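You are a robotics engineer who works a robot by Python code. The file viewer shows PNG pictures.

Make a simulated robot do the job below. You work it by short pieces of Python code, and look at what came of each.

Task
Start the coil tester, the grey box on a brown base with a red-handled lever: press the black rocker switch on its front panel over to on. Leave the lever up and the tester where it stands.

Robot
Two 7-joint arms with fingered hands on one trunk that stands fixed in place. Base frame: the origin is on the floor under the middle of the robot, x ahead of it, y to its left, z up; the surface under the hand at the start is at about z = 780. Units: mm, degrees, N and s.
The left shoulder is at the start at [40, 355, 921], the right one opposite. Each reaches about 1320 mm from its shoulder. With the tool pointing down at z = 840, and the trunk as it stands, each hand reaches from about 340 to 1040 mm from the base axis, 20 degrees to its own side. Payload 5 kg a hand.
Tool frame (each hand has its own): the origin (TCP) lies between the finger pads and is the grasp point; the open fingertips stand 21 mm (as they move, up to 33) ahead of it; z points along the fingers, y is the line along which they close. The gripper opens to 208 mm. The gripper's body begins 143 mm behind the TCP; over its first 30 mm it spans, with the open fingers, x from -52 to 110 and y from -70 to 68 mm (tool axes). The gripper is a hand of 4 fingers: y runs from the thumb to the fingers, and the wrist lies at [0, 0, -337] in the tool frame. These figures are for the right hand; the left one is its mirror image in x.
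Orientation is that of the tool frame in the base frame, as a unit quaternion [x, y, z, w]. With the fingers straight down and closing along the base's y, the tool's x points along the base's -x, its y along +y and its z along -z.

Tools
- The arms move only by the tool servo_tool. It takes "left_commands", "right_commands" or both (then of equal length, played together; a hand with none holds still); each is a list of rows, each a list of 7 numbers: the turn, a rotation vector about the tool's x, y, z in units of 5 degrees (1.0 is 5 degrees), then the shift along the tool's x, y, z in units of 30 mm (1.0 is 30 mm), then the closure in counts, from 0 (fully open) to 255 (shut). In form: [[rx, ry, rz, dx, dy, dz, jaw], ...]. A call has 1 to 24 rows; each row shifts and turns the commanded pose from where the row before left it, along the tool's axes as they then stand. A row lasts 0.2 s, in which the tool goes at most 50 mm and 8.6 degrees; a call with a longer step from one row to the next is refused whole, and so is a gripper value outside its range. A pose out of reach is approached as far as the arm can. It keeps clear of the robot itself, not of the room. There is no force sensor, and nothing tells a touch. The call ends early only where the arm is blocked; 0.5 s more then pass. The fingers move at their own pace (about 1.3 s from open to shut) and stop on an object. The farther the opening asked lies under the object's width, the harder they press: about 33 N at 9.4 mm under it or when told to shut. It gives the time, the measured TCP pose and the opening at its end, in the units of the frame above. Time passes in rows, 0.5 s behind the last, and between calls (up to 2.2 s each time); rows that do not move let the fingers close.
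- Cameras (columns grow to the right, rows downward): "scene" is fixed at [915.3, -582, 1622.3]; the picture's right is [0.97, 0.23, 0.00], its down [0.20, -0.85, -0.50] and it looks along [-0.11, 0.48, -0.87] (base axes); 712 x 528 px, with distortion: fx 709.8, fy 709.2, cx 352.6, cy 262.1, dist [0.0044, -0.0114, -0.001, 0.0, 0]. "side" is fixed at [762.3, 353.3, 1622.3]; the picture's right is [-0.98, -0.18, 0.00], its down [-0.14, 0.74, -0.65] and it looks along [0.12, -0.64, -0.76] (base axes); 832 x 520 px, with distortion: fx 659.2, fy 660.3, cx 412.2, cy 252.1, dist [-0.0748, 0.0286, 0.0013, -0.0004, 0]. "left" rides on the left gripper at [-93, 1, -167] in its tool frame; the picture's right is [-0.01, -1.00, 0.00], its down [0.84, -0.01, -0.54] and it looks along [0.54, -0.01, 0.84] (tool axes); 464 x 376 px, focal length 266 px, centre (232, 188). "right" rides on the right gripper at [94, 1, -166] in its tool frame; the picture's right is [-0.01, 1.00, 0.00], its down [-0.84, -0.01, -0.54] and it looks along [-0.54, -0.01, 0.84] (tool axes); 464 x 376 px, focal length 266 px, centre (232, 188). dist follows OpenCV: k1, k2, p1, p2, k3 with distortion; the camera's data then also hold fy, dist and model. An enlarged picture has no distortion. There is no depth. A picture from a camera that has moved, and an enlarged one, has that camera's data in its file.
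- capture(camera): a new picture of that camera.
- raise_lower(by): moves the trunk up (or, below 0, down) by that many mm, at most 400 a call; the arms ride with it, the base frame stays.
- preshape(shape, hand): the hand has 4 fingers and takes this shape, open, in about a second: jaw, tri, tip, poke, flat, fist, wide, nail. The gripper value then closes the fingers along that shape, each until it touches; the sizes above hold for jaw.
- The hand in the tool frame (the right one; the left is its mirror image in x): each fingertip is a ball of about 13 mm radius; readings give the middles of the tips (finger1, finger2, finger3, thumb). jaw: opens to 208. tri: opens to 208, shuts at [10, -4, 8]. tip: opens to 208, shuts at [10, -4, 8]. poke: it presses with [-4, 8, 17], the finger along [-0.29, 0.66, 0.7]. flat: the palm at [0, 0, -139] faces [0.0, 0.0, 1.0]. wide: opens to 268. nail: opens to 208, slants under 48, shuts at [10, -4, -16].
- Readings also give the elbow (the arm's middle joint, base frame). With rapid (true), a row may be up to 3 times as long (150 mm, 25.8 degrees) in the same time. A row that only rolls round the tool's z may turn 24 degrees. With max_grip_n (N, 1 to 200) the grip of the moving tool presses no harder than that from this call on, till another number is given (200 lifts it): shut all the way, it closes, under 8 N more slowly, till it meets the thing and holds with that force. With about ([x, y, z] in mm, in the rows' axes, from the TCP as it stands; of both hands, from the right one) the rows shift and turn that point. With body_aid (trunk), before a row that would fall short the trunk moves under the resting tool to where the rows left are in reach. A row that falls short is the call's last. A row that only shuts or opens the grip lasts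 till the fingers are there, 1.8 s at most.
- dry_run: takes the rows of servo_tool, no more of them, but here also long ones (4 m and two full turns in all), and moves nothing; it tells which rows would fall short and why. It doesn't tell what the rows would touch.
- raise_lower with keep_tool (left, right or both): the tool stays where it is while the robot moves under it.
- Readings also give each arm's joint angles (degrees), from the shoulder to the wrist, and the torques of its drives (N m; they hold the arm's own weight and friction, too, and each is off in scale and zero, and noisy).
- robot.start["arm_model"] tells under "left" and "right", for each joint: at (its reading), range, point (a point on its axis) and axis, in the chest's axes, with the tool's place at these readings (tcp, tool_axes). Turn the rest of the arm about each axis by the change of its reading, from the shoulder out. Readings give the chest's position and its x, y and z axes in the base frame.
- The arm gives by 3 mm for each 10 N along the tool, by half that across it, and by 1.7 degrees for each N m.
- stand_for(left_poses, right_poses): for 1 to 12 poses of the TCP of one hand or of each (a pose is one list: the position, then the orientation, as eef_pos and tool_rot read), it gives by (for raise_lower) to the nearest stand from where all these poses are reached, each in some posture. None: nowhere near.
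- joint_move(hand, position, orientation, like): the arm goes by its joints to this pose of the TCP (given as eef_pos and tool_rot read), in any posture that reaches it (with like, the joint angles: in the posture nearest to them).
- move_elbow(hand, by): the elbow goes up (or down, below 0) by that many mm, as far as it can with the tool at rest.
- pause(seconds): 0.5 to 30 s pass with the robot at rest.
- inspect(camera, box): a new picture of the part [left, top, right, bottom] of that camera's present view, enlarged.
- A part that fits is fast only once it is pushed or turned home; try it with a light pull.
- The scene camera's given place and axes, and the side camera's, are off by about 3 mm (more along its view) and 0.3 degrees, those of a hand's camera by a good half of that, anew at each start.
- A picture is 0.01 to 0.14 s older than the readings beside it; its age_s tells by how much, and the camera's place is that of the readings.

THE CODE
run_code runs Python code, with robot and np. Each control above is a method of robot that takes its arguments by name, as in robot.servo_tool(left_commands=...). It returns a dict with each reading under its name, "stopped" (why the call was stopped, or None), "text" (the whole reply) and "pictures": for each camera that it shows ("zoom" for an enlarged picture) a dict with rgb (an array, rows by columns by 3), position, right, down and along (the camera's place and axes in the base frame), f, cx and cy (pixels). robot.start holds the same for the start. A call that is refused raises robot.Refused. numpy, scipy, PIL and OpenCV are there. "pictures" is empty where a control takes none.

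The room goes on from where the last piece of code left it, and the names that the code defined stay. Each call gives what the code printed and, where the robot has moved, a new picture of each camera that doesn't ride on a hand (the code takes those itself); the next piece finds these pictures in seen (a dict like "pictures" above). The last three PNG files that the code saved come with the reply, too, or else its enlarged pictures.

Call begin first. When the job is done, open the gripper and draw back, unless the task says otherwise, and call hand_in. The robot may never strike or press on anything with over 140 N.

Request:
begin()

```text
The code runs in /workdir/runs/start0.
time_s: 0.0
left_eef_pos: [746.9, 219.8, 1018.4]
left_tool_rot: [0.027, 1.0, 0.0, 0.001]
left_gripper_width: 207.8
left_shape: jaw
left_fingertips: [[-28.0, 117.5, 8.4], [29.2, 116.9, 7.7], [28.8, -117.7, 7.2], [-29.7, -117.6, 8.0]]
left_joint angles: [121.8, 24.4, -82.3, 71.0, -71.0, 115.2, -40.5]
left_joint torques: [55.42, -0.24, 23.43, -6.87, 0.32, 0.35, -0.13]
left_elbow: [462.7, 531.9, 1141.6]
right_eef_pos: [744.3, -457.4, 997.0]
right_tool_rot: [0.028, 1.0, 0.0, 0.0]
right_gripper_width: 207.6
right_shape: jaw
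right_fingertips: [[30.0, 115.8, 9.1], [-28.9, 116.2, 9.2], [-29.4, -115.8, 8.1], [30.4, -117.3, 7.3]]
right_joint angles: [125.5, 42.9, -90.7, 74.7, -72.4, 115.2, 128.9]
right_joint torques: [51.16, -16.61, 20.2, -8.2, 0.3, -0.32, -0.12]
right_elbow: [384.3, -676.7, 1123.4]
trunk travel left (down, up): [-300.0, 321.0]
chest position: [20.6, -0.5, 921.6]
chest axes: [[0.9968, 0.0, -0.0796], [0.0, 1.0, 0.0], [0.0796, 0.0, 0.9968]]
at 0 s; pictures: scene, side
```

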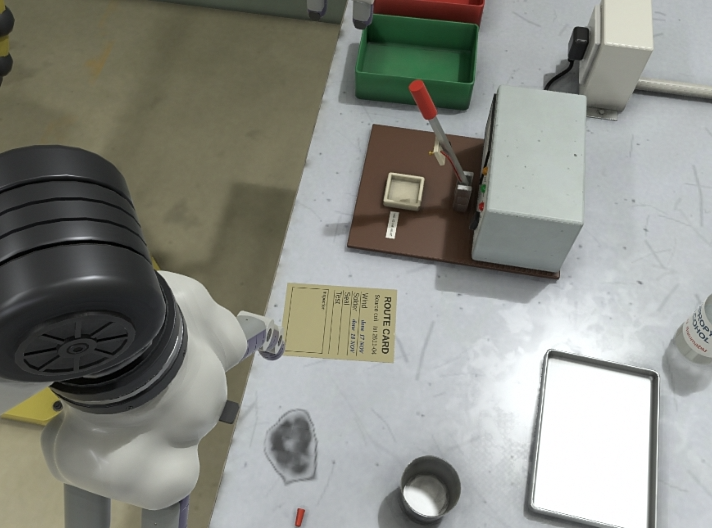

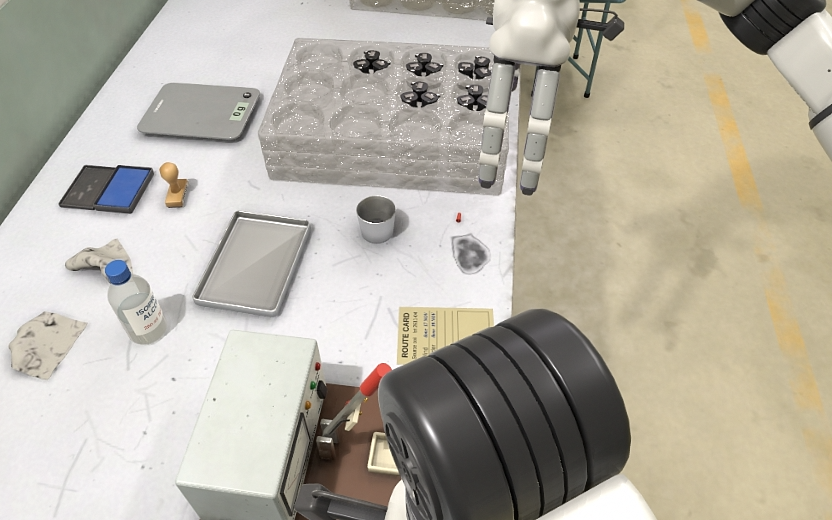

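```python
import numpy as np, json
from PIL import Image
print(robot.start.keys())
for k,v in robot.start.items():
    if k not in ('pictures','text'): print(k, v)
a=robot.inspect(camera='side', box=[250,330,410,520])
b=robot.inspect(camera='scene', box=[390,70,560,290])
print(a['text'])
c=robot.capture(camera='left')
print(c['text'])
Image.fromarray(a['pictures']['zoom']['rgb']).save('a.png')
Image.fromarray(b['pictures']['zoom']['rgb']).save('b.png')
Image.fromarray(c['pictures']['left']['rgb']).save('c.png')
```

```text
dict_keys(['stopped', 'text', 'time_s', 'left_eef_pos', 'left_tool_rot', 'left_gripper_width', 'left_shape', 'left_fingertips', 'left_joint angles', 'left_joint torques', 'left_elbow', 'right_eef_pos', 'right_tool_rot', 'right_gripper_width', 'right_shape', 'right_fingertips', 'right_joint angles', 'right_joint torques', 'right_elbow', 'trunk travel left (down, up)', 'chest position', 'chest axes', 'pictures', 'arm_model'])
stopped None
time_s 0.0
left_eef_pos [746.9, 219.8, 1018.4]
left_tool_rot [0.027, 1.0, 0.0, 0.001]
left_gripper_width 207.8
left_shape jaw
left_fingertips [[-28.0, 117.5, 8.4], [29.2, 116.9, 7.7], [28.8, -117.7, 7.2], [-29.7, -117.6, 8.0]]
left_joint angles [121.8, 24.4, -82.3, 71.0, -71.0, 115.2, -40.5]
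left_joint torques [55.42, -0.24, 23.43, -6.87, 0.32, 0.35, -0.13]
left_elbow [462.7, 531.9, 1141.6]
right_eef_pos [744.3, -457.4, 997.0]
right_tool_rot [0.028, 1.0, 0.0, 0.0]
right_gripper_width 207.6
right_shape jaw
right_fingertips [[30.0, 115.8, 9.1], [-28.9, 116.2, 9.2], [-29.4, -115.8, 8.1], [30.4, -117.3, 7.3]]
right_joint angles [125.5, 42.9, -90.7, 74.7, -72.4, 115.2, 128.9]
right_joint torques [51.16, -16.61, 20.2, -8.2, 0.3, -0.32, -0.12]
right_elbow [384.3, -676.7, 1123.4]
trunk travel left (down, up) [-300.0, 321.0]
chest position [20.6, -0.5, 921.6]
chest axes [[0.9968, 0.0, -0.0796], [0.0, 1.0, 0.0], [0.0796, 0.0, 0.9968]]
arm_model {'left': {'at': [121.78, 24.4, -82.28, 71.04, -71.02, 115.16, -40.47], 'range': [[-66.0, 170.0], [-23.0, 147.0], [-147.0, 147.0], [2.0, 144.0], [-164.0, 164.0], [-115.0, 115.0], [-172.0, 172.0]], 'point': [[20.0, 268.6, 0.0], [20.0, 355.3, 0.0], [138.4, 418.5, 73.3], [424.9, 532.3, 256.7], [526.1, 449.4, 339.9], [690.4, 219.4, 489.5], [694.8, 219.4, 434.7]], 'axis': [[0.0, -1.0, 0.0], [-0.5266, 0.0, 0.8501], [-0.7742, -0.4131, -0.4796], [0.569, -0.1223, -0.8132], [-0.5138, 0.7192, -0.4677], [0.7922, 0.6069, 0.0631], [-0.0796, 0.0002, 0.9968]], 'slides': [False, False, False, False, False, False, False], 'tcp': [717.2, 219.3, 153.5], 'tool_axes': [[-0.9954, 0.0541, -0.0795], [0.0539, 0.9985, 0.0041], [0.0796, -0.0002, -0.9968]]}, 'right': {'at': [125.46, 42.85, -90.72, 74.74, -72.37, 115.16, 128.89], 'range': [[-66.0, 170.0], [-23.0, 147.0], [-147.0, 147.0], [2.0, 144.0], [-164.0, 164.0], [-115.0, 115.0], [-172.0, 172.0]], 'point': [[20.0, -268.6, 0.0], [20.0, -355.3, 0.0], [111.3, -459.3, 65.0], [345.2, -674.7, 231.0], [466.3, -626.7, 315.1], [689.8, -457.8, 469.5], [694.2, -457.8, 414.7]], 'axis': [[0.0, -1.0, 0.0], [0.5801, 0.0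, -0.8146], [0.5972, -0.6801, 0.4253], [-0.5731, 0.0092, 0.8194], [0.6986, 0.5282, 0.4827], [-0.5818, 0.812, -0.0465], [0.0799, 0.0002, -0.9968]], 'slides': [False, False, False, False, False, False, False], 'tcp': [716.7, -457.7, 133.5], 'tool_axes': [[-0.9953, 0.0555, -0.0798], [0.0553, 0.9985, 0.0047], [0.0799, 0.0002, -0.9968]]}}
2.68 times; it has an f, cx and cy of its own
taken
at 0 s; pictures: a.png, b.png, c.png
```

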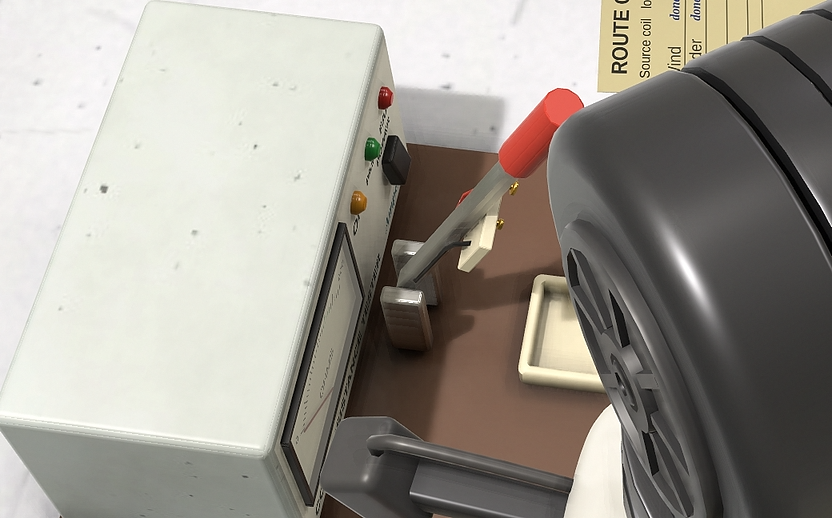

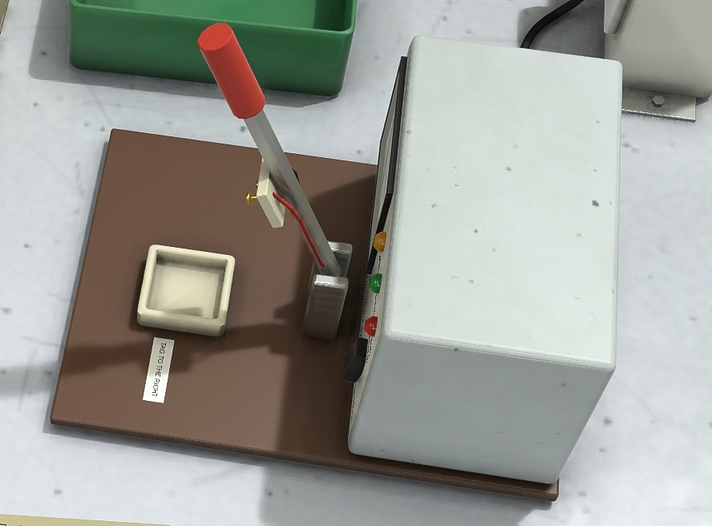

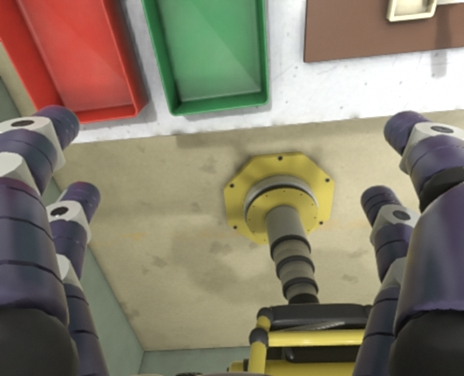

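```python
a2=robot.inspect(camera='side', box=[285,345,365,425])
b2=robot.inspect(camera='scene', box=[450,160,530,250])
c2=robot.capture(camera='right')
for r in (a,b,a2,b2):
    z=r['pictures']['zoom']; print({k:(v if k!='rgb' else v.shape) for k,v in z.items()})
Image.fromarray(a2['pictures']['zoom']['rgb']).save('a.png')
Image.fromarray(b2['pictures']['zoom']['rgb']).save('b.png')
Image.fromarray(c2['pictures']['right']['rgb']).save('c.png')
```

```text
{'position': array([ 762.3,  353.3, 1622.3]), 'right': array([-0.9837, -0.1798,  0.    ]), 'down': array([-0.1359,  0.7436, -0.6547]), 'along': array([ 0.1177, -0.644 , -0.7559]), 'f': 1767.3, 'cx': 639.3, 'cy': -208.7, 'age_s': 0.108, 'rgb': (518, 832, 3)}
{'position': array([ 915.3, -582. , 1622.3]), 'right': array([0.9742, 0.2255, 0.    ]), 'down': array([ 0.1959, -0.8462, -0.4956]), 'along': array([-0.1118,  0.4828, -0.8686]), 'f': 1696.2, 'cx': 63.6, 'cy': 458.9, 'age_s': 0.098, 'rgb': (526, 712, 3)}
{'position': array([ 762.3,  353.3, 1622.3]), 'right': array([-0.9837, -0.1798,  0.    ]), 'down': array([-0.1359,  0.7436, -0.6547]), 'along': array([ 0.1177, -0.644 , -0.7559]), 'f': 4227.6, 'cx': 978.1, 'cy': -595.6, 'age_s': 0.108, 'rgb': (518, 832, 3)}
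{'position': array([ 915.3, -582. , 1622.3]), 'right': array([0.9742, 0.2255, 0.    ]), 'down': array([ 0.1959, -0.8462, -0.4956]), 'along': array([-0.1118,  0.4828, -0.8686]), 'f': 4143.4, 'cx': -445.7, 'cy': 596.2, 'age_s': 0.098, 'rgb': (526, 712, 3)}
at 0 s; pictures: a.png, b.png, c.png
```

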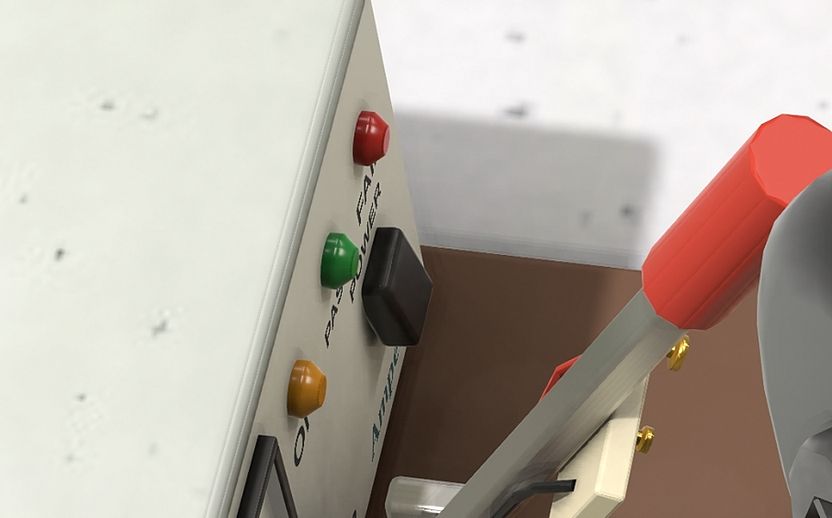

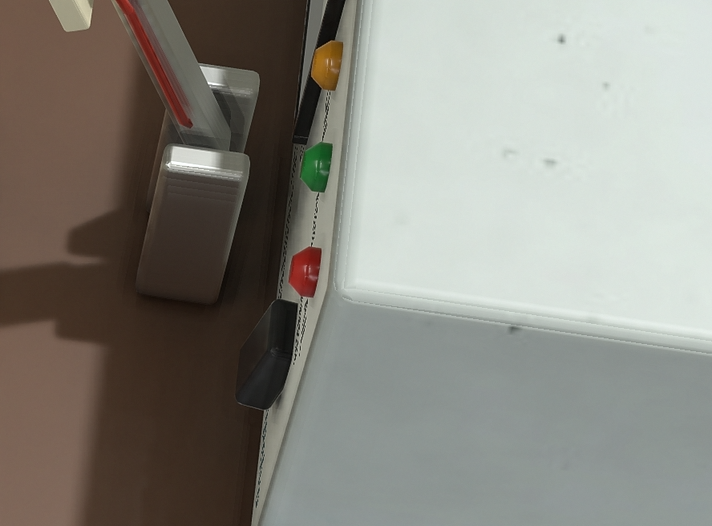

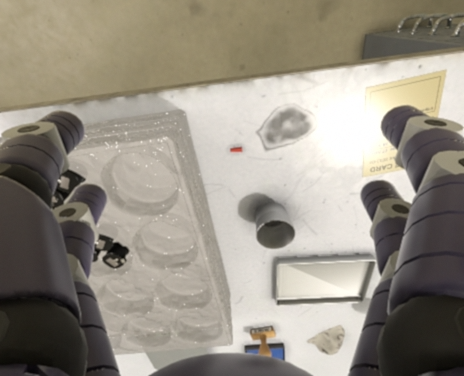

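```python
def ray(p,u,v):
    d=np.array(p['along'])+np.array(p['right'])*(u-p['cx'])/p['f']+np.array(p['down'])*(v-p['cy'])/p['f']
    return np.array(p['position'],float), d/np.linalg.norm(d)
def tri(*rs):
    A=np.zeros((3,3));B=np.zeros(3)
    for o,d in rs:
        M=np.eye(3)-np.outer(d,d);A+=M;B+=M@o
    x=np.linalg.solve(A,B)
    return x,[round(float(np.linalg.norm(np.cross(x-o,d))),1) for o,d in rs]
def proj(p,x):
    d=np.array(x)-p['position']; z=d@p['along']
    return np.array([p['cx']+p['f']*(d@p['right'])/z,p['cy']+p['f']*(d@p['down'])/z])
def onz(p,u,v,z):
    o,d=ray(p,u,v); return o+d*(z-o[2])/d[2]
np.set_printoptions(precision=1,suppress=True)
A=a['pictures']['zoom'];B=b['pictures']['zoom'];A2=a2['pictures']['zoom'];B2=b2['pictures']['zoom']
for n,pa,pb in [('red',(379,138),(297,272)),('green',(347,261),(308,167)),('amber',(315,389),(319,65)),
   ('rock low -y',(432,285),(238,402)),('rock low +y',(417,345),(239,350)),('rock top -y',(397,229),(273,352)),('rock top +y',(384,287),(275,302))]:
    print(n,*tri(ray(A2,*pa),ray(B2,*pb)))
for n,pa,pb in [('handle top',(565,103),(216,38)),('box top front -y',(380,27),(387,337)),('box top back -y',(149,2),(615,368)),('box top front +y',(268,455),(413,38)),('box top back +y',(0,418),(621,60)),('post -y top',(412,246),(331,281)),('post +y top',(403,295),(338,248)),('handle bottom',(520,165),(249,106))]:
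    print(n,*tri(ray(A,*pa),ray(B,*pb)))
for n,p in [('fl',(112,129)),('fr',(51,421)),('br',(558,486))]:
    print(n,onz(B,*p,790))
```

```text
red [958.4 -60.1 888. ] [1.1, 1.1]
green [957.  -32.3 888. ] [1.2, 1.2]
amber [955.5  -4.5 888.1] [1.1, 1.1]
rock low -y [953.1 -59.  832.7] [0.7, 0.7]
rock low +y [951.9 -45.  832.7] [1.3, 1.3]
rock top -y [958.  -58.8 854.6] [1.0, 1.0]
rock top +y [956.8 -45.4 854.6] [1.2, 1.2]
handle top [ 856.2    0.2 1013.6] [0.4, 0.4]
box top front -y [966.8 -82.6 913.4] [0.6, 0.6]
box top back -y [1079.5  -75.9  914.1] [0.7, 0.7]
box top front +y [954.7 121.7 913. ] [1.1, 1.1]
box top back +y [1067.1  127.9  915.7] [0.6, 0.6]
post -y top [936.4  -6.4 848.5] [1.0, 1.0]
post +y top [935.7  17.8 847.2] [0.2, 0.2]
handle bottom [876.1   4.6 965.4] [0.3, 0.3]
fl [783.7 122.7 790. ]
fr [795.5 -96.7 790. ]
br [1081.7  -74.   790. ]
at 0 s; pictures: none, as the robot has not moved
```

```python
r=robot.preshape(shape='poke',hand='right')
print(r['text'])
c=robot.capture(camera='right')
z1=robot.inspect(camera='side', box=[420,0,680,220])
Image.fromarray(c['pictures']['right']['rgb']).save('c.png')
Image.fromarray(z1['pictures']['zoom']['rgb']).save('a.png')
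```

```text
time_s: 1.6
left_eef_pos: [746.9, 219.7, 1018.4]
left_tool_rot: [0.027, 1.0, 0.0, 0.001]
left_gripper_width: 207.8
left_shape: jaw
left_fingertips: [[-28.0, 117.5, 8.4], [29.2, 116.9, 7.7], [28.8, -117.7, 7.2], [-29.7, -117.6, 8.0]]
left_joint angles: [121.8, 24.4, -82.3, 71.0, -71.0, 115.2, -40.5]
left_joint torques: [56.44, -2.37, 20.91, -6.9, 0.39, 0.04, -0.09]
left_elbow: [462.7, 531.9, 1141.6]
right_eef_pos: [744.3, -457.4, 997.1]
right_tool_rot: [0.028, 1.0, 0.0, 0.001]
right_gripper_width: 0.0
right_shape: poke
right_fingertips: [[28.7, 15.0, -49.8], [-29.3, 15.0, -48.2], [-28.6, -15.2, -47.9], [0.9, 3.2, 9.1]]
right_joint angles: [125.5, 42.9, -90.7, 74.8, -72.4, 115.1, 128.9]
right_joint torques: [52.93, -14.94, 21.4, -8.82, 0.42, -0.38, -0.28]
right_elbow: [384.3, -676.7, 1123.4]
trunk travel left (down, up): [-300.0, 321.0]
chest position: [20.7, -0.5, 921.6]
chest axes: [[0.9968, 0.0, -0.0797], [0.0, 1.0, 0.0], [0.0797, 0.0, 0.9968]]
at 2 s; pictures: scene, side, c.png, a.png
```

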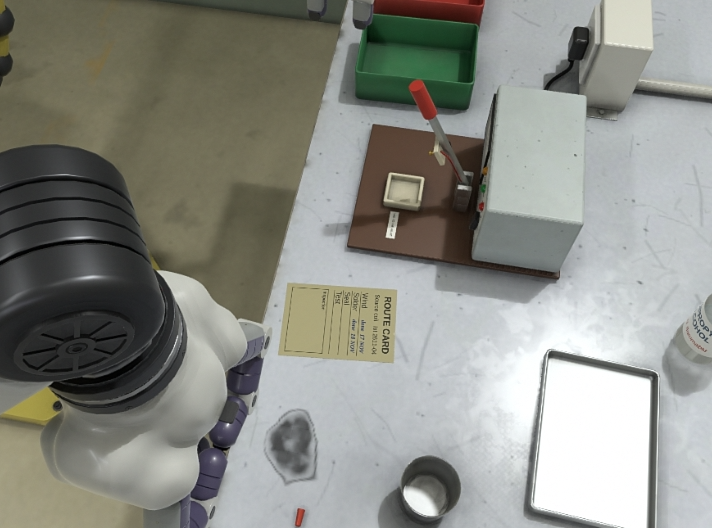

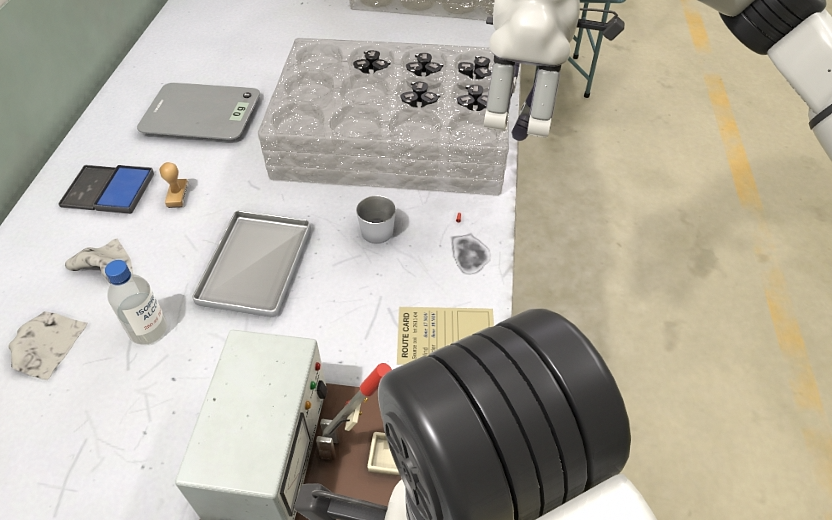

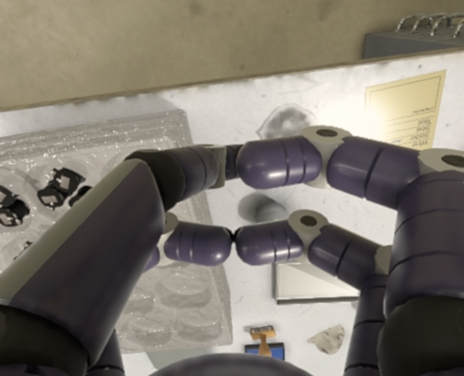

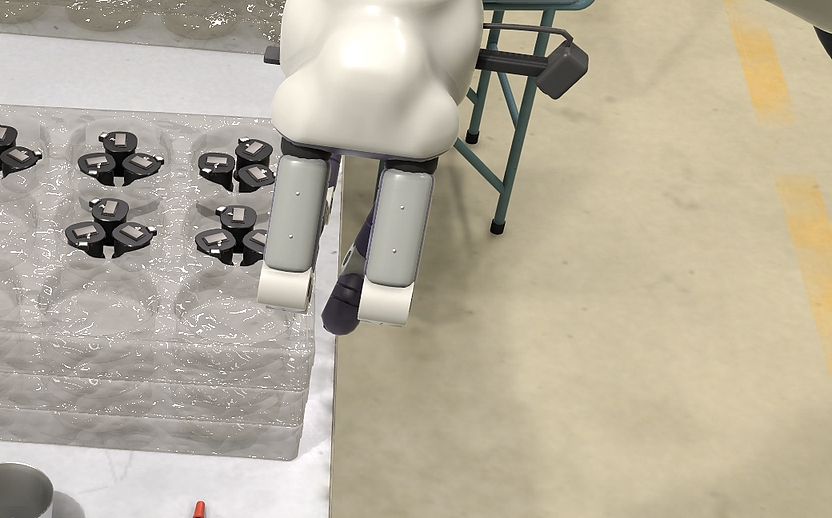

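```python
from scipy.spatial.transform import Rotation as Rot
last=r
def ori(psi,th,roll=0):
    psi,th=np.radians([psi,th])
    z=np.array([np.cos(th)*np.cos(psi),np.cos(th)*np.sin(psi),-np.sin(th)])
    x=np.array([np.sin(th)*np.cos(psi),np.sin(th)*np.sin(psi),np.cos(th)])
    y=np.cross(z,x)
    return Rot.from_matrix(np.c_[x,y,z])*Rot.from_euler('z',roll,degrees=True)
def rows_to(p0,R0,p1,R1,jaw,step=25,astep=6):
    p0=np.array(p0,float);p1=np.array(p1,float)
    rv=(R0.inv()*R1).as_rotvec()
    n=int(max(1,np.ceil(np.linalg.norm(p1-p0)/step),np.ceil(np.degrees(np.linalg.norm(rv))/astep)))
    rows=[];R=R0
    for i in range(n):
        d=R.inv().apply((p1-p0)/n)
        rows.append([*(np.degrees(rv)/n/5),*(d/30),jaw])
        R=R*Rot.from_rotvec(rv/n)
    return [[float(v) for v in x] for x in rows]
def pose(r,h='right'): return np.array(r[h+'_eef_pos']),Rot.from_quat(r[h+'_tool_rot'])
R1=ori(42,27)
print(R1.as_matrix().round(2).tolist(), R1.apply([-0.29,0.66,0.7]).round(2).tolist())
P=[[780,-260,1000],[860,-120,900],[940,-52,837]]
print(robot.stand_for(right_poses=[list(map(float,p))+R1.as_quat().tolist() for p in P])['text'])
p0,R0=pose(last)
print(np.degrees((R0.inv()*R1).as_rotvec()))
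rows=rows_to(p0,R0,P[0],R1,0,step=45,astep=8)
print(len(rows))
print(robot.dry_run(right_commands=rows)['text'])
for n,pa,pb in [('gold1',(514,188),(251,199)),('gold2',(499,224),(256,184)),('plate a',(465,270),(262,160)),('plate b',(490,215),(273,226))]:
    print(n,*tri(ray(A,*pa),ray(B,*pb)))
for p in [(145,245),(236,255),(225,325),(137,318)]: print(onz(B,*p,805))
```

```text
[[0.34, 0.67, 0.66], [0.3, -0.74, 0.6], [0.89, 0.0, -0.45]] [0.81, -0.16, -0.58]
by: 0.0
[-72.3  30.2 118.2]
18
right hand would fall short: row 11, 12, 13, 14, 15, 16, 17, 18 (row 11: joint 3, 7 at its end (1 is at the shoulder); short by 12.0 mm and 8.0 degrees; another posture of the arm reaches the last pose; with body_aid the robot looks for a place from which the rows are in reach)
right fingertips at the last pose, as now bent (base frame): [[768.0, -292.0, 1050.0], [749.0, -309.0, 998.0], [729.0, -287.0, 998.0], [789.0, -257.0, 998.0]]
gold1 [885.1 -11.5 913. ] [0.4, 0.4]
gold2 [887.2   3.8 907.5] [1.9, 1.9]
plate a [892.3  25.3 903.7] [7.0, 7.0]
plate b [897.9  -8.3 889.5] [0.5, 0.5]
[824.3  26.7 805. ]
[878.6  31.7 805. ]
[881.2 -19.3 805. ]
[830.4 -26.  805. ]
at 2 s; pictures: scene, side
```

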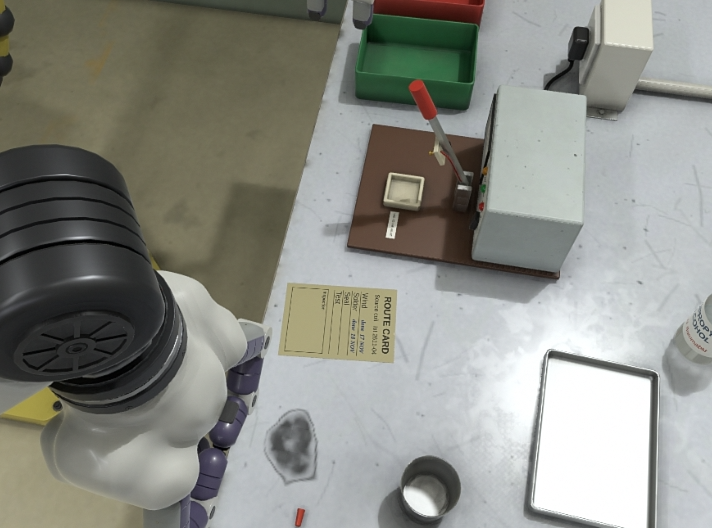

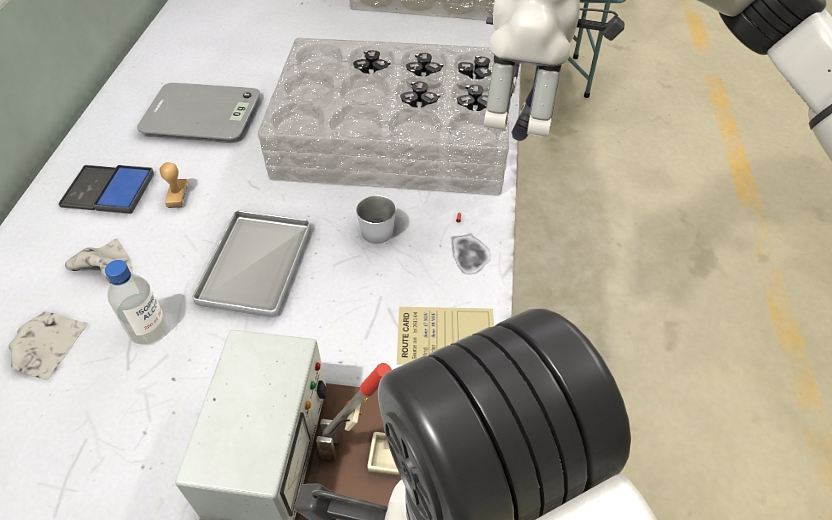

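```python
def seg(a,b,r,n=8): return [(np.array(a,float)+(np.array(b,float)-a)*t,r) for t in np.linspace(0,1,n)]
H=[]
for sx,sy in [(29,1),(-29,1),(-29,-1)]:
    H+=seg([sx,15*sy,-49],[sx,90*sy,-52],15)+seg([sx,92*sy,-55],[sx,70*sy,-140],17)
H+=seg([14,-27,-23],[29,-68,-58],15)+seg([29,-75,-60],[29,-70,-140],18)
for sx in (-28,28):
    H+=seg([sx,-65,-150],[sx,65,-150],28)
H+=seg([0,0,-190],[0,0,-340],70)+seg([50,0,-185],[100,0,-175],25)
HP=np.array([h[0] for h in H]);HR=np.array([h[1] for h in H])
yaw=np.radians(3.4); nrm=np.array([np.cos(yaw),np.sin(yaw),0]); lat=np.array([-np.sin(yaw),np.cos(yaw),0])
def dbox(P,o,lo,hi):
    q=np.c_[(P-o)@nrm,(P-o)@lat,P[:,2]]
    d=np.maximum(np.maximum(lo-q,q-hi),0); return np.linalg.norm(d,axis=1)
def dseg(P,a,b):
    a=np.array(a,float);b=np.array(b,float);t=np.clip((P-a)@(b-a)/((b-a)@(b-a)),0,1);return np.linalg.norm(P-a-t[:,None]*(b-a),axis=1)
TIP=np.array([0.9,3.2,9.1])
def clear(tip,R):
    P=R.apply(HP-TIP)+tip
    o=np.array([965,-84,0.])
    D={'box':dbox(P,o,np.array([0,0,780]),np.array([118,208,916])),
       'lamp':dseg(P,[960,-60,888],[957,-4,888])-6,
       'lever':dseg(P,[936,5,840],[856,0,1013])-11,
       'plate':dseg(P,[890,-10,905],[890,20,905])-18,
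       'post':dseg(P,[936,-6,790],[936,-6,843])-11,
       'nest':dbox(P,np.array([828,-27,0.]),np.array([0,0,780]),np.array([55,55,812])),
       'base':P[:,2]-793}
    return {k:round(float((v-HR).min()),1) for k,v in D.items()}
tip=np.array([945,-52.5,837])
res=[]
for psi in range(10,70,5):
  for th in range(10,55,5):
    for ro in range(-180,180,10):
        R=ori(psi,th,ro);c=clear(tip,R);res.append((min(c.values()),psi,th,ro,R.apply([-0.29,0.66,0.7]).round(2).tolist(),c))
res.sort(key=lambda x:-x[0])
for x in res[:25]: print(x)
print(clear(tip,R1))
```

```text
(16.5, 55, 20, 0, [0.86, 0.08, -0.51], {'box': 16.5, 'lamp': 26.9, 'lever': 37.3, 'plate': 23.1, 'post': 35.2, 'nest': 17.3, 'base': 20.8})
(14.7, 60, 15, 0, [0.87, 0.19, -0.46], {'box': 17.4, 'lamp': 29.9, 'lever': 42.7, 'plate': 32.4, 'post': 39.1, 'nest': 23.3, 'base': 14.7})
(14.6, 65, 15, 0, [0.85, 0.27, -0.46], {'box': 14.6, 'lamp': 28.4, 'lever': 45.7, 'plate': 36.8, 'post': 41.7, 'nest': 33.1, 'base': 14.7})
(13.7, 55, 15, 0, [0.89, 0.11, -0.46], {'box': 20.4, 'lamp': 31.3, 'lever': 39.5, 'plate': 27.7, 'post': 36.5, 'nest': 13.7, 'base': 14.7})
(13.5, 60, 20, 0, [0.85, 0.15, -0.51], {'box': 13.5, 'lamp': 25.5, 'lever': 40.5, 'plate': 27.9, 'post': 37.8, 'nest': 26.2, 'base': 20.8})
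(12.9, 50, 25, 0, [0.83, -0.03, -0.56], {'box': 15.4, 'lamp': 23.9, 'lever': 31.9, 'plate': 12.9, 'post': 31.2, 'nest': 14.1, 'base': 26.5})
(12.4, 50, 25, -10, [0.9, -0.02, -0.45], {'box': 12.8, 'lamp': 22.7, 'lever': 34.0, 'plate': 21.3, 'post': 31.7, 'nest': 12.8, 'base': 12.4})
(12.4, 55, 25, 10, [0.76, 0.04, -0.66], {'box': 14.6, 'lamp': 23.4, 'lever': 33.6, 'plate': 12.4, 'post': 33.8, 'nest': 28.4, 'base': 13.4})
(12.3, 55, 25, 0, [0.83, 0.04, -0.56], {'box': 12.3, 'lamp': 22.5, 'lever': 35.1, 'plate': 18.1, 'post': 33.9, 'nest': 21.2, 'base': 26.5})
(11.4, 60, 25, 10, [0.75, 0.1, -0.66], {'box': 11.4, 'lamp': 22.0, 'lever': 36.5, 'plate': 17.7, 'post': 36.1, 'nest': 34.0, 'base': 13.4})
(10.8, 65, 20, 0, [0.83, 0.23, -0.51], {'box': 10.8, 'lamp': 24.1, 'lever': 43.6, 'plate': 32.7, 'post': 40.4, 'nest': 35.6, 'base': 20.8})
(9.9, 55, 25, -10, [0.9, 0.06, -0.45], {'box': 9.9, 'lamp': 21.2, 'lever': 37.4, 'plate': 25.8, 'post': 34.6, 'nest': 22.6, 'base': 12.4})
(9.3, 50, 20, 0, [0.86, 0.0, -0.51], {'box': 19.6, 'lamp': 28.3, 'lever': 34.1, 'plate': 18.0, 'post': 32.5, 'nest': 9.3, 'base': 20.8})
(9.3, 60, 25, 0, [0.83, 0.11, -0.56], {'box': 9.3, 'lamp': 21.1, 'lever': 38.2, 'plate': 23.3, 'post': 36.4, 'nest': 29.5, 'base': 26.5})
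(8.4, 60, 30, 20, [0.63, 0.05, -0.78], {'box': 9.2, 'lamp': 19.4, 'lever': 28.3, 'plate': 8.7, 'post': 34.5, 'nest': 47.1, 'base': 8.4})
(8.3, 65, 25, 10, [0.74, 0.17, -0.66], {'box': 8.3, 'lamp': 20.5, 'lever': 39.4, 'plate': 23.0, 'post': 38.4, 'nest': 40.7, 'base': 13.4})
(8.2, 45, 30, -10, [0.86, -0.13, -0.5], {'box': 10.7, 'lamp': 19.6, 'lever': 28.6, 'plate': 11.6, 'post': 27.7, 'nest': 8.2, 'base': 19.2})
(8.0, 45, 25, 170, [0.0, 0.99, -0.14], {'box': 9.6, 'lamp': 23.4, 'lever': 36.7, 'plate': 12.5, 'post': 54.8, 'nest': 8.0, 'base': 8.9})
(7.8, 45, 25, 0, [0.83, -0.1, -0.56], {'box': 18.6, 'lamp': 25.3, 'lever': 28.5, 'plate': 7.8, 'post': 28.5, 'nest': 9.3, 'base': 26.5})
(7.8, 50, 30, 0, [0.8, -0.07, -0.6], {'box': 10.8, 'lamp': 19.5, 'lever': 29.4, 'plate': 7.8, 'post': 29.8, 'nest': 19.1, 'base': 32.2})
(7.7, 50, 30, -10, [0.87, -0.05, -0.5], {'box': 7.7, 'lamp': 18.2, 'lever': 31.9, 'plate': 16.4, 'post': 30.5, 'nest': 16.5, 'base': 19.2})
(7.7, 55, 10, 0, [0.91, 0.14, -0.41], {'box': 23.9, 'lamp': 35.6, 'lever': 41.5, 'plate': 32.2, 'post': 37.6, 'nest': 10.7, 'base': 7.7})
(7.7, 55, 30, 0, [0.81, -0.0, -0.6], {'box': 7.7, 'lamp': 18.1, 'lever': 32.7, 'plate': 13.0, 'post': 32.4, 'nest': 25.3, 'base': 32.2})
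(7.7, 60, 10, 0, [0.89, 0.22, -0.41], {'box': 20.9, 'lamp': 34.2, 'lever': 44.7, 'plate': 36.5, 'post': 40.3, 'nest': 20.7, 'base': 7.7})
(7.7, 65, 10, 0, [0.87, 0.3, -0.41], {'box': 18.1, 'lamp': 32.8, 'lever': 47.8, 'plate': 40.8, 'post': 42.9, 'nest': 30.7, 'base': 7.7})
{'box': 18.7, 'lamp': 24.3, 'lever': 25.0, 'plate': 2.4, 'post': 26.3, 'nest': 10.5, 'base': 28.7}
at 2 s; pictures: none, as the robot has not moved
```

```python
from scipy.optimize import least_squares
M=robot.start['arm_model']['right']
def fk(q,r):
    C=np.array(r['chest axes']).T; c=np.array(r['chest position'])
    R=np.eye(3);t=np.zeros(3);pts=[]
    for i in range(7):
        ax=np.array(M['axis'][i]);p=np.array(M['point'][i])
        pts.append(c+C@(R@p+t))
        Ri=Rot.from_rotvec(ax/np.linalg.norm(ax)*np.radians(q[i]-M['at'][i])).as_matrix()
        t=R@(p-Ri@p)+t;R=R@Ri
    return c+C@(R@np.array(M['tcp'])+t), Rot.from_matrix(C@R@np.array(M['tool_axes']).T), np.array(pts)
print(fk(last['right_joint angles'],last)[0],fk(last['right_joint angles'],last)[1].as_quat().round(3).tolist())
rg=np.array(M['range'])
def ik(p,R,q0,w=0.02):
    def f(q):
        a_,b_,_=fk(q,last);return np.r_[a_-p,np.degrees((b_.inv()*R).as_rotvec())*5,w*(q-q0)]
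    s=least_squares(f,np.clip(q0,rg[:,0]+1,rg[:,1]-1),bounds=(rg[:,0],rg[:,1]));return s.x,np.linalg.norm(s.fun[:6])
R1=ori(56,20)
tcp_press=tip-R1.apply(TIP)
Phigh=np.array([820,-230,1030.])
rng=np.random.default_rng(0)
for q0 in [np.array([125,43,-90,75,-72,60,-50.]),np.array([100,43,-90,75,-20,40,-50.]),np.array([80,43,-60,75,0,30,0.]),np.array([100,43,-90,75,-72,-30,-50.]),np.array([90,60,-90,60,0,0,90.]),np.array([90,60,-90,60,0,0,-90.])]:
    q,e=ik(Phigh,R1,q0);q2,e2=ik(tcp_press,R1,q)
    print(q,round(e,1),fk(q,last)[2][3],'|',q2,round(e2,1),fk(q2,last)[2][3],fk(q2,last)[2][5])
S=seen['side'];Sc=seen['scene']
print('cup',tri(ray(S,376,208),ray(Sc,431,485)))
for p in [(503,195),(268,180)]: print('crate foot',onz(S,*p,780))
for p in [(503,152),(259,135),(520,45)]: print('crate top',onz(S,*p,865))
```

```text
[ 745.8 -458.4  998. ] [0.028, 1.0, 0.0, 0.001]
[ 105.7   61.2  -77.9  104.8  -64.4   40.7 -104.3] 0.0 [ 311.  -785.1  981. ] | [ 95.8  42.1 -87.9  94.4 -80.   23.2 -99.4] 0.0 [ 443.7 -669.8  930.1] [ 760.2 -320.6  954.5]
[ 110.7   61.6  -84.4  104.8  -61.1   38.4 -106.2] 0.0 [ 303.6 -786.6  999.9] | [ 100.6   42.   -94.7   94.4  -74.6   19.4 -101.7] 0.0 [ 442.3 -669.3  959.5] [ 760.2 -320.6  954.5]
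[ 88.4  57.3 -54.8 104.8 104.9 -50.4  80.6] 0.0 [ 341.8 -768.5  908.8] | [ 79.9  39.1 -64.9  94.3  87.1 -36.5  82.2] 0.0 [ 447.6 -651.3  829.7] [ 760.3 -320.7  954.5]
[ 109.9   61.6  -83.4  104.8  -61.6   38.7 -105.9] 0.0 [ 304.7 -786.5  997. ] | [  99.9   42.   -93.6   94.4  -75.5   20.  -101.2] 0.0 [ 442.5 -669.5  954.9] [ 760.2 -320.6  954.5]
[ 153.2   50.1 -147.   108.3   32.1   18.1  172. ] 38.6 [ 245.6 -734.1 1195.8] | [ 124.2   34.3 -129.8   94.3   34.6    8.9  166.4] 0.0 [ 432.3 -619.4 1115.5] [ 760.2 -320.6  954.5]
[ 122.7   61.4  -99.8  104.8  -52.1   33.2 -112. ] 0.0 [ 287.  -785.8 1044.7] | [ 109.4   40.7 -107.2   94.4  -58.4   12.8 -112. ] 0.0 [ 439.3 -661.4 1014. ] [ 760.2 -320.6  954.5]
cup (array([ 959.9, -397.2,  840.9]), [0.8, 0.8])
crate foot [ 755.  -529.9  780. ]
crate foot [1190.3 -491.1  780. ]
crate top [ 765.6 -548.4  865. ]
crate top [1200.9 -516.1  865. ]
crate top [ 761.7 -895.1  865. ]
at 2 s; pictures: none, as the robot has not moved
```

```python
def go(p,R,step=25,astep=6,jaw=0):
    global last
    p0,R0=pose(last)
    rows=rows_to(p0,R0,p,R,jaw,step,astep)
    last=robot.servo_tool(right_commands=rows)
    p1,R1_=pose(last)
    print('at',p1,'err',p1-p,'ang',round(np.degrees((R1_.inv()*R).magnitude()),2),'stopped',last['stopped'],'q',last['right_joint angles'],'elbow',last['right_elbow'])
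    return last
p0,R0=pose(last)
go(p0+[0,0,70],R0)
print(last['right_shape'],last['right_fingertips'])
Ph=[780,-300,1070]
q,e=ik(np.array(Ph,float),R1,np.array([122.7,61.4,-99.8,104.8,-52.1,33.2,-112]));print(q,e)
last=robot.joint_move(hand='right',position=Ph,orientation=R1.as_quat().tolist(),like=q.tolist())
print(last['text'])
```

```text
at [ 744.2 -458.5 1066.4] err [-0.1 -1.1 -0.7] ang 0.23 stopped None q [134.7, 38.4, -100.6, 66.5, -66.2, 115.7, 123.8] elbow [366.5, -642.6, 1188.7]
poke [[29.4, 18.7, -53.0], [-28.4, 18.3, -52.8], [-28.6, -18.3, -52.9], [0.3, 0.3, 7.2]]
[ 125.6   68.1  -97.   105.2  -48.3   41.3 -114.8] 0.0014584660158106727
time_s: 10.6
left_eef_pos: [747.5, 219.6, 1017.0]
left_tool_rot: [0.027, 1.0, 0.0, 0.001]
left_gripper_width: 207.8
left_shape: jaw
left_fingertips: [[-28.0, 117.5, 8.4], [29.2, 116.9, 7.7], [28.8, -117.7, 7.2], [-29.7, -117.6, 8.0]]
left_joint angles: [121.7, 24.4, -82.3, 71.1, -71.0, 115.1, -40.5]
left_joint torques: [56.25, -1.5, 21.12, -5.41, 0.37, 0.21, 0.02]
left_elbow: [461.9, 534.3, 1141.8]
right_eef_pos: [781.3, -299.1, 1067.9]
right_tool_rot: [0.725, 0.383, 0.506, -0.267]
right_gripper_width: 0.0
right_shape: poke
right_fingertips: [[29.4, 18.7, -53.0], [-28.4, 18.3, -52.8], [-28.6, -18.3, -52.9], [0.3, 0.3, 7.2]]
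right_joint angles: [158.1, 60.2, -140.3, 105.3, -16.6, 31.7, -139.2]
right_joint torques: [40.21, -38.36, 26.65, -15.81, 2.71, -4.42, -0.35]
right_elbow: [187.7, -783.3, 1155.2]
trunk travel left (down, up): [-300.0, 321.0]
chest position: [20.0, -0.0, 922.9]
chest axes: [[0.9969, 0.0, -0.0792], [0.0, 1.0, 0.0], [0.0792, 0.0, 0.9969]]
at 11 s; pictures: scene, side
```

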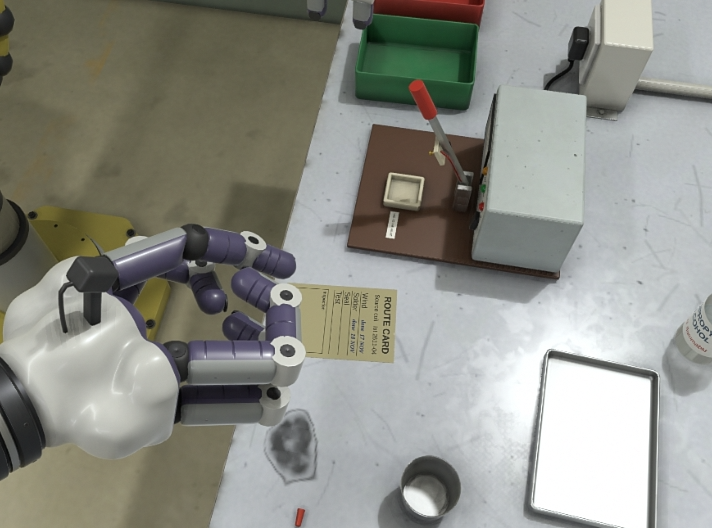

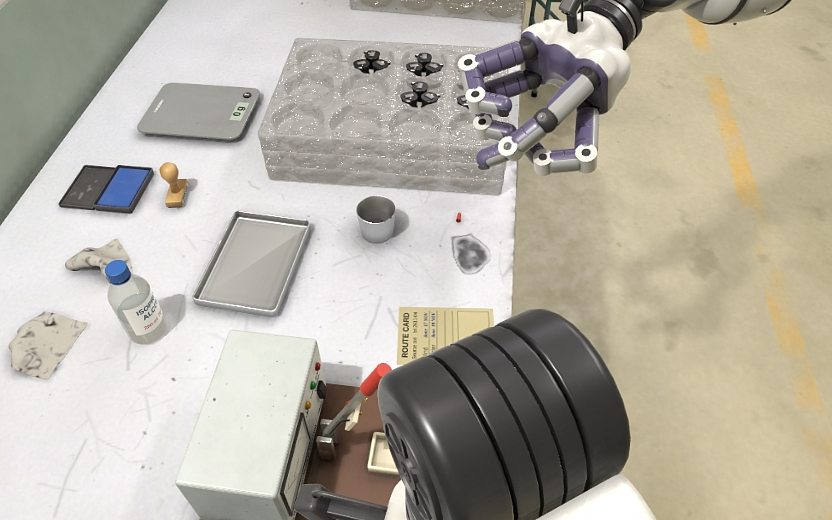

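```python
h1=robot.inspect(camera='side', box=[440,30,640,185])['pictures']['zoom']
h2=robot.inspect(camera='scene', box=[100,210,340,440])['pictures']['zoom']
import cv2
def tipw(r): 
    p,R=pose(r);return p+R.apply(r['right_fingertips'][3])
def mark(pic,pts,name,rad=None):
    im=np.ascontiguousarray(pic['rgb']).copy()
    for x in pts:
        u=proj(pic,x); cv2.drawMarker(im,(int(round(u[0])),int(round(u[1]))),(0,255,0),cv2.MARKER_CROSS,8,1)
        if rad: cv2.circle(im,(int(round(u[0])),int(round(u[1]))),int(round(rad*pic['f']/((x-pic['position'])@pic['along']))),(0,255,0),1)
    Image.fromarray(im).save(name)
p,R=pose(last)
T=[p+R.apply(t) for t in last['right_fingertips']]
mark(h1,T,'a.png',13);mark(h2,T,'b.png',13)
c=robot.capture(camera='right')['pictures']['right'];Image.fromarray(c['rgb']).save('c.png')
```

```text
at 11 s; pictures: a.png, b.png, c.png
```

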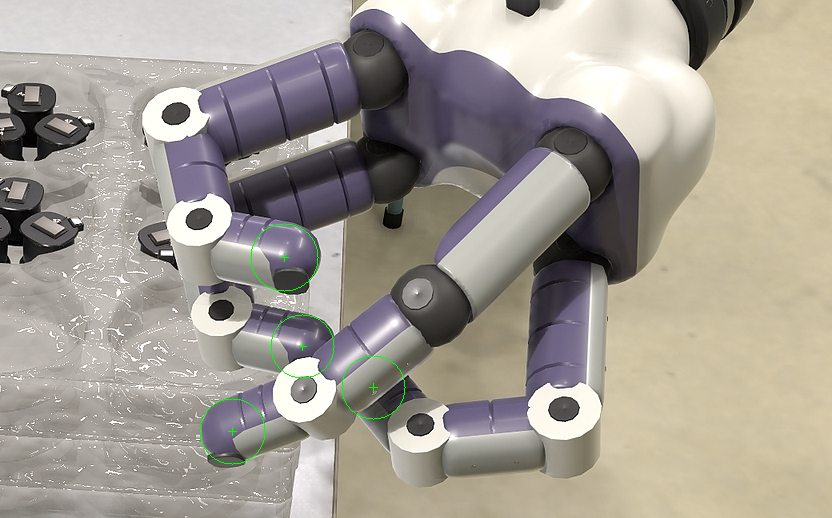

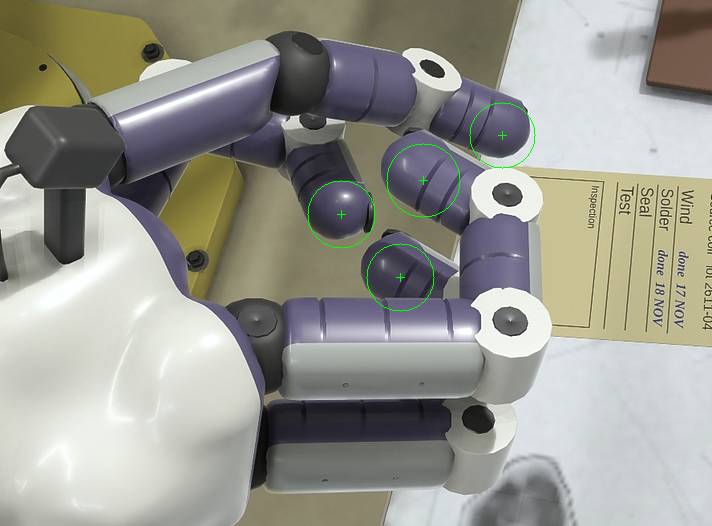

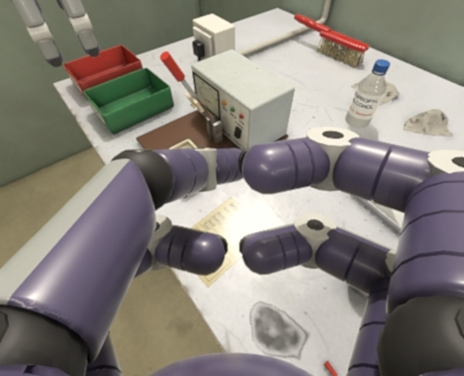

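```python
for n,pa,pb in [('f1 knuckle',(175,113),(510,320)),('f1 distal',(199,218),(507,194)),('f1 base',(367,46),(256,319)),('f2 knuckle?',(221,309),(478,418)),('th distal',(303,390),(432,68)),('th knuckle',(417,292),(307,43)),('f3 distal',(420,424),(313,121)),('th tip',(232,430),(498,126))]:
    x,e=tri(ray(h1,*pa),ray(h2,*pb));print(n,R.inv().apply(x-p),e)
for n,pa in [('f3 knuckle',(564,408)),('f3 distal',(420,424))]:
    o,d=ray(h1,*pa);o=R.inv().apply(o-p);d=R.inv().apply(d);print(n,o+d*(-14-o[0])/d[0])
go(np.array([820,-170,900.]),ori(45,12))
c=robot.capture(camera='right')['pictures']['right'];Image.fromarray(c['rgb']).save('c.png')
u=proj(c,[955,-52,850]);print(u)
def zoom(cam,pic,x,w,h=None):
    u=proj(pic,x);h=h or w
    H_,W_=pic['rgb'].shape[:2]
    l=int(np.clip(u[0]-w/2,0,W_-w));t=int(np.clip(u[1]-h/2,0,H_-h))
    return robot.inspect(camera=cam,box=[l,t,l+w,t+h])['pictures']['zoom']
z3=zoom('right',c,[955,-52,855],96,78);Image.fromarray(z3['rgb']).save('a.png')
```

```text
f1 knuckle [ 46.5  90.  -76.5] [1.0, 1.0]
f1 distal [ 45.4  48.6 -42.2] [0.8, 0.8]
f1 base [  46.1   45.6 -142.1] [1.1, 1.1]
f2 knuckle? [-49.9  73.4 -57.9] [2.1, 2.1]
th distal [ 25.2 -25.  -11.8] [0.9, 0.9]
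th knuckle [ 45.8 -43.6 -58.7] [0.8, 0.8]
f3 distal [-13.7 -52.4 -42.4] [0.7, 0.7]
th tip [ 3.1 -2.   7.5] [1.0, 1.0]
f3 knuckle [-14.  -92.7 -77.8]
f3 distal [-14.  -51.8 -42. ]
at [ 816.9 -168.3  902. ] err [-3.1  1.7  2. ] ang 0.37 stopped None q [137.5, 52.6, -136.6, 121.0, -24.9, -12.8, -135.6] elbow [300.1, -747.2, 1128.0]
[244.8 113.4]
at 13 s; pictures: scene, side, c.png, a.png
```

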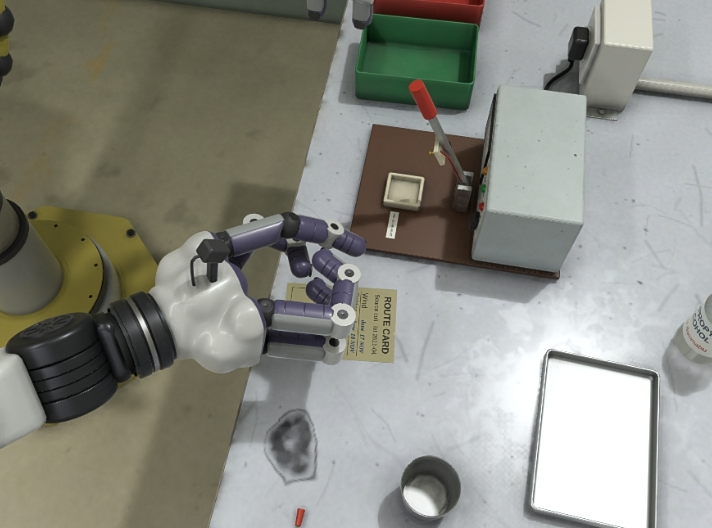

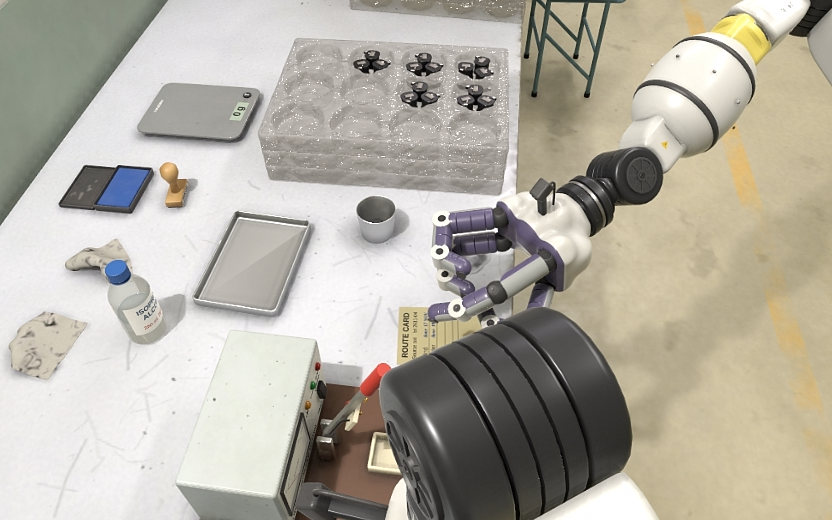

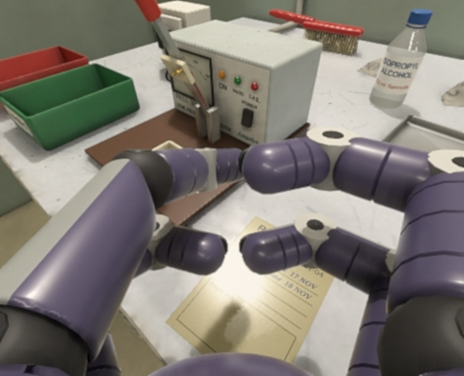

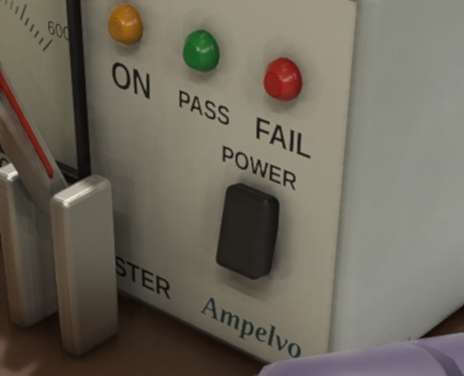

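```python
for n,pa,pb,pc in [('red',(379,138),(297,272),(284,78)),('green',(347,261),(308,167),(201,50)),('amber',(315,389),(319,65),(125,23)),
   ('rock low -y',(432,285),(238,402),(256,277)),('rock low +y',(417,345),(239,350),(217,262)),('rock top -y',(397,229),(273,352),(267,201)),('rock top +y',(384,287),(275,302),(227,188))]:
    print(n,*tri(ray(A2,*pa),ray(B2,*pb),ray(z3,*pc)),'| side+hand',*tri(ray(A2,*pa),ray(z3,*pc)))
H=[]
for sx,sy in [(30,1),(-30,1),(-30,-1)]:
    H+=seg([sx,18*sy,-53],[sx,50*sy,-42],14)+seg([sx,50*sy,-42],[sx,91*sy,-77],17)+seg([sx,91*sy,-77],[sx,46*sy,-142],17)
H+=seg([13,-28,-15],[32,-45,-58],15)+seg([32,-45,-58],[30,-46,-142],17)
for sx in (-28,28):
    H+=seg([sx,-45,-165],[sx,45,-165],28)
H+=seg([0,0,-190],[0,0,-340],60)+seg([50,0,-185],[100,0,-175],25)
HP=np.array([h[0] for h in H]);HR=np.array([h[1] for h in H])
TIP=np.array(last['right_fingertips'][3]);print(TIP)
tip=np.array([945,-52.5,837])
res=[]
for psi in range(20,70,5):
  for th in range(10,45,5):
    for ro in range(-30,35,5):
        R=ori(psi,th,ro);c_=clear(tip,R);res.append((min(c_.values()),psi,th,ro,R.apply([-0.29,0.66,0.7]).round(2).tolist(),c_))
res.sort(key=lambda x:-x[0])
for x in res[:12]: print(x)
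```

```text
red [959.1 -61.1 888.3] [1.2, 1.8, 1.9] | side+hand [960.6 -61.2 887.5] [1.1, 1.1]
green [957.7 -33.2 888.1] [1.1, 1.9, 1.8] | side+hand [959.1 -33.2 887.3] [0.9, 0.9]
amber [956.2  -5.4 888.1] [1.0, 1.9, 1.8] | side+hand [957.5  -5.4 887.4] [0.9, 0.9]
rock low -y [953.6 -59.7 832.5] [0.7, 1.3, 1.3] | side+hand [954.6 -59.9 831.7] [0.6, 0.6]
rock low +y [952.4 -45.7 832.2] [1.1, 1.8, 1.3] | side+hand [953.8 -45.8 831.2] [0.2, 0.2]
rock top -y [958.3 -59.3 854.2] [0.9, 1.3, 0.9] | side+hand [959.3 -59.4 853.5] [0.1, 0.1]
rock top +y [957.  -45.8 853.9] [1.2, 1.5, 0.7] | side+hand [958.1 -45.9 853.1] [0.3, 0.3]
[0.3 0.3 7.2]
(13.9, 45, 20, 0, [0.86, -0.07, -0.51], {'box': 13.9, 'lamp': 29.9, 'lever': 24.4, 'plate': 15.4, 'post': 20.4, 'nest': 17.0, 'base': 15.4})
(13.4, 50, 35, 30, [0.48, -0.09, -0.88], {'box': 14.4, 'lamp': 13.9, 'lever': 22.3, 'plate': 16.9, 'post': 21.1, 'nest': 39.7, 'base': 13.4})
(12.9, 50, 25, 10, [0.76, -0.03, -0.66], {'box': 13.8, 'lamp': 27.7, 'lever': 24.6, 'plate': 15.3, 'post': 22.0, 'nest': 25.9, 'base': 12.9})
(12.6, 50, 35, 25, [0.53, -0.1, -0.85], {'box': 12.6, 'lamp': 16.7, 'lever': 21.4, 'plate': 13.5, 'post': 20.3, 'nest': 36.9, 'base': 15.5})
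(12.2, 50, 30, 20, [0.63, -0.06, -0.78], {'box': 14.5, 'lamp': 21.3, 'lever': 22.9, 'plate': 14.0, 'post': 21.3, 'nest': 31.6, 'base': 12.2})
(12.0, 50, 30, 15, [0.68, -0.07, -0.74], {'box': 12.6, 'lamp': 23.9, 'lever': 22.6, 'plate': 12.0, 'post': 20.8, 'nest': 29.8, 'base': 15.1})
(11.8, 45, 35, 30, [0.47, -0.13, -0.88], {'box': 17.6, 'lamp': 13.1, 'lever': 21.0, 'plate': 11.8, 'post': 19.9, 'nest': 37.6, 'base': 13.4})
(11.7, 55, 30, 20, [0.63, -0.01, -0.78], {'box': 11.7, 'lamp': 21.9, 'lever': 24.8, 'plate': 17.9, 'post': 23.2, 'nest': 35.6, 'base': 12.2})
(11.6, 55, 25, 10, [0.76, 0.04, -0.66], {'box': 11.6, 'lamp': 26.2, 'lever': 27.1, 'plate': 20.0, 'post': 24.2, 'nest': 31.3, 'base': 12.9})
(11.5, 50, 20, 0, [0.86, 0.0, -0.51], {'box': 11.5, 'lamp': 28.5, 'lever': 27.2, 'plate': 20.7, 'post': 23.0, 'nest': 24.2, 'base': 15.4})
(11.4, 45, 20, 5, [0.83, -0.07, -0.56], {'box': 16.4, 'lamp': 31.7, 'lever': 24.1, 'plate': 14.8, 'post': 20.7, 'nest': 17.3, 'base': 11.4})
(11.4, 50, 20, 5, [0.83, 0.01, -0.56], {'box': 14.1, 'lamp': 30.3, 'lever': 26.8, 'plate': 20.1, 'post': 23.2, 'nest': 23.2, 'base': 11.4})
at 13 s; pictures: none, as the robot has not moved
```

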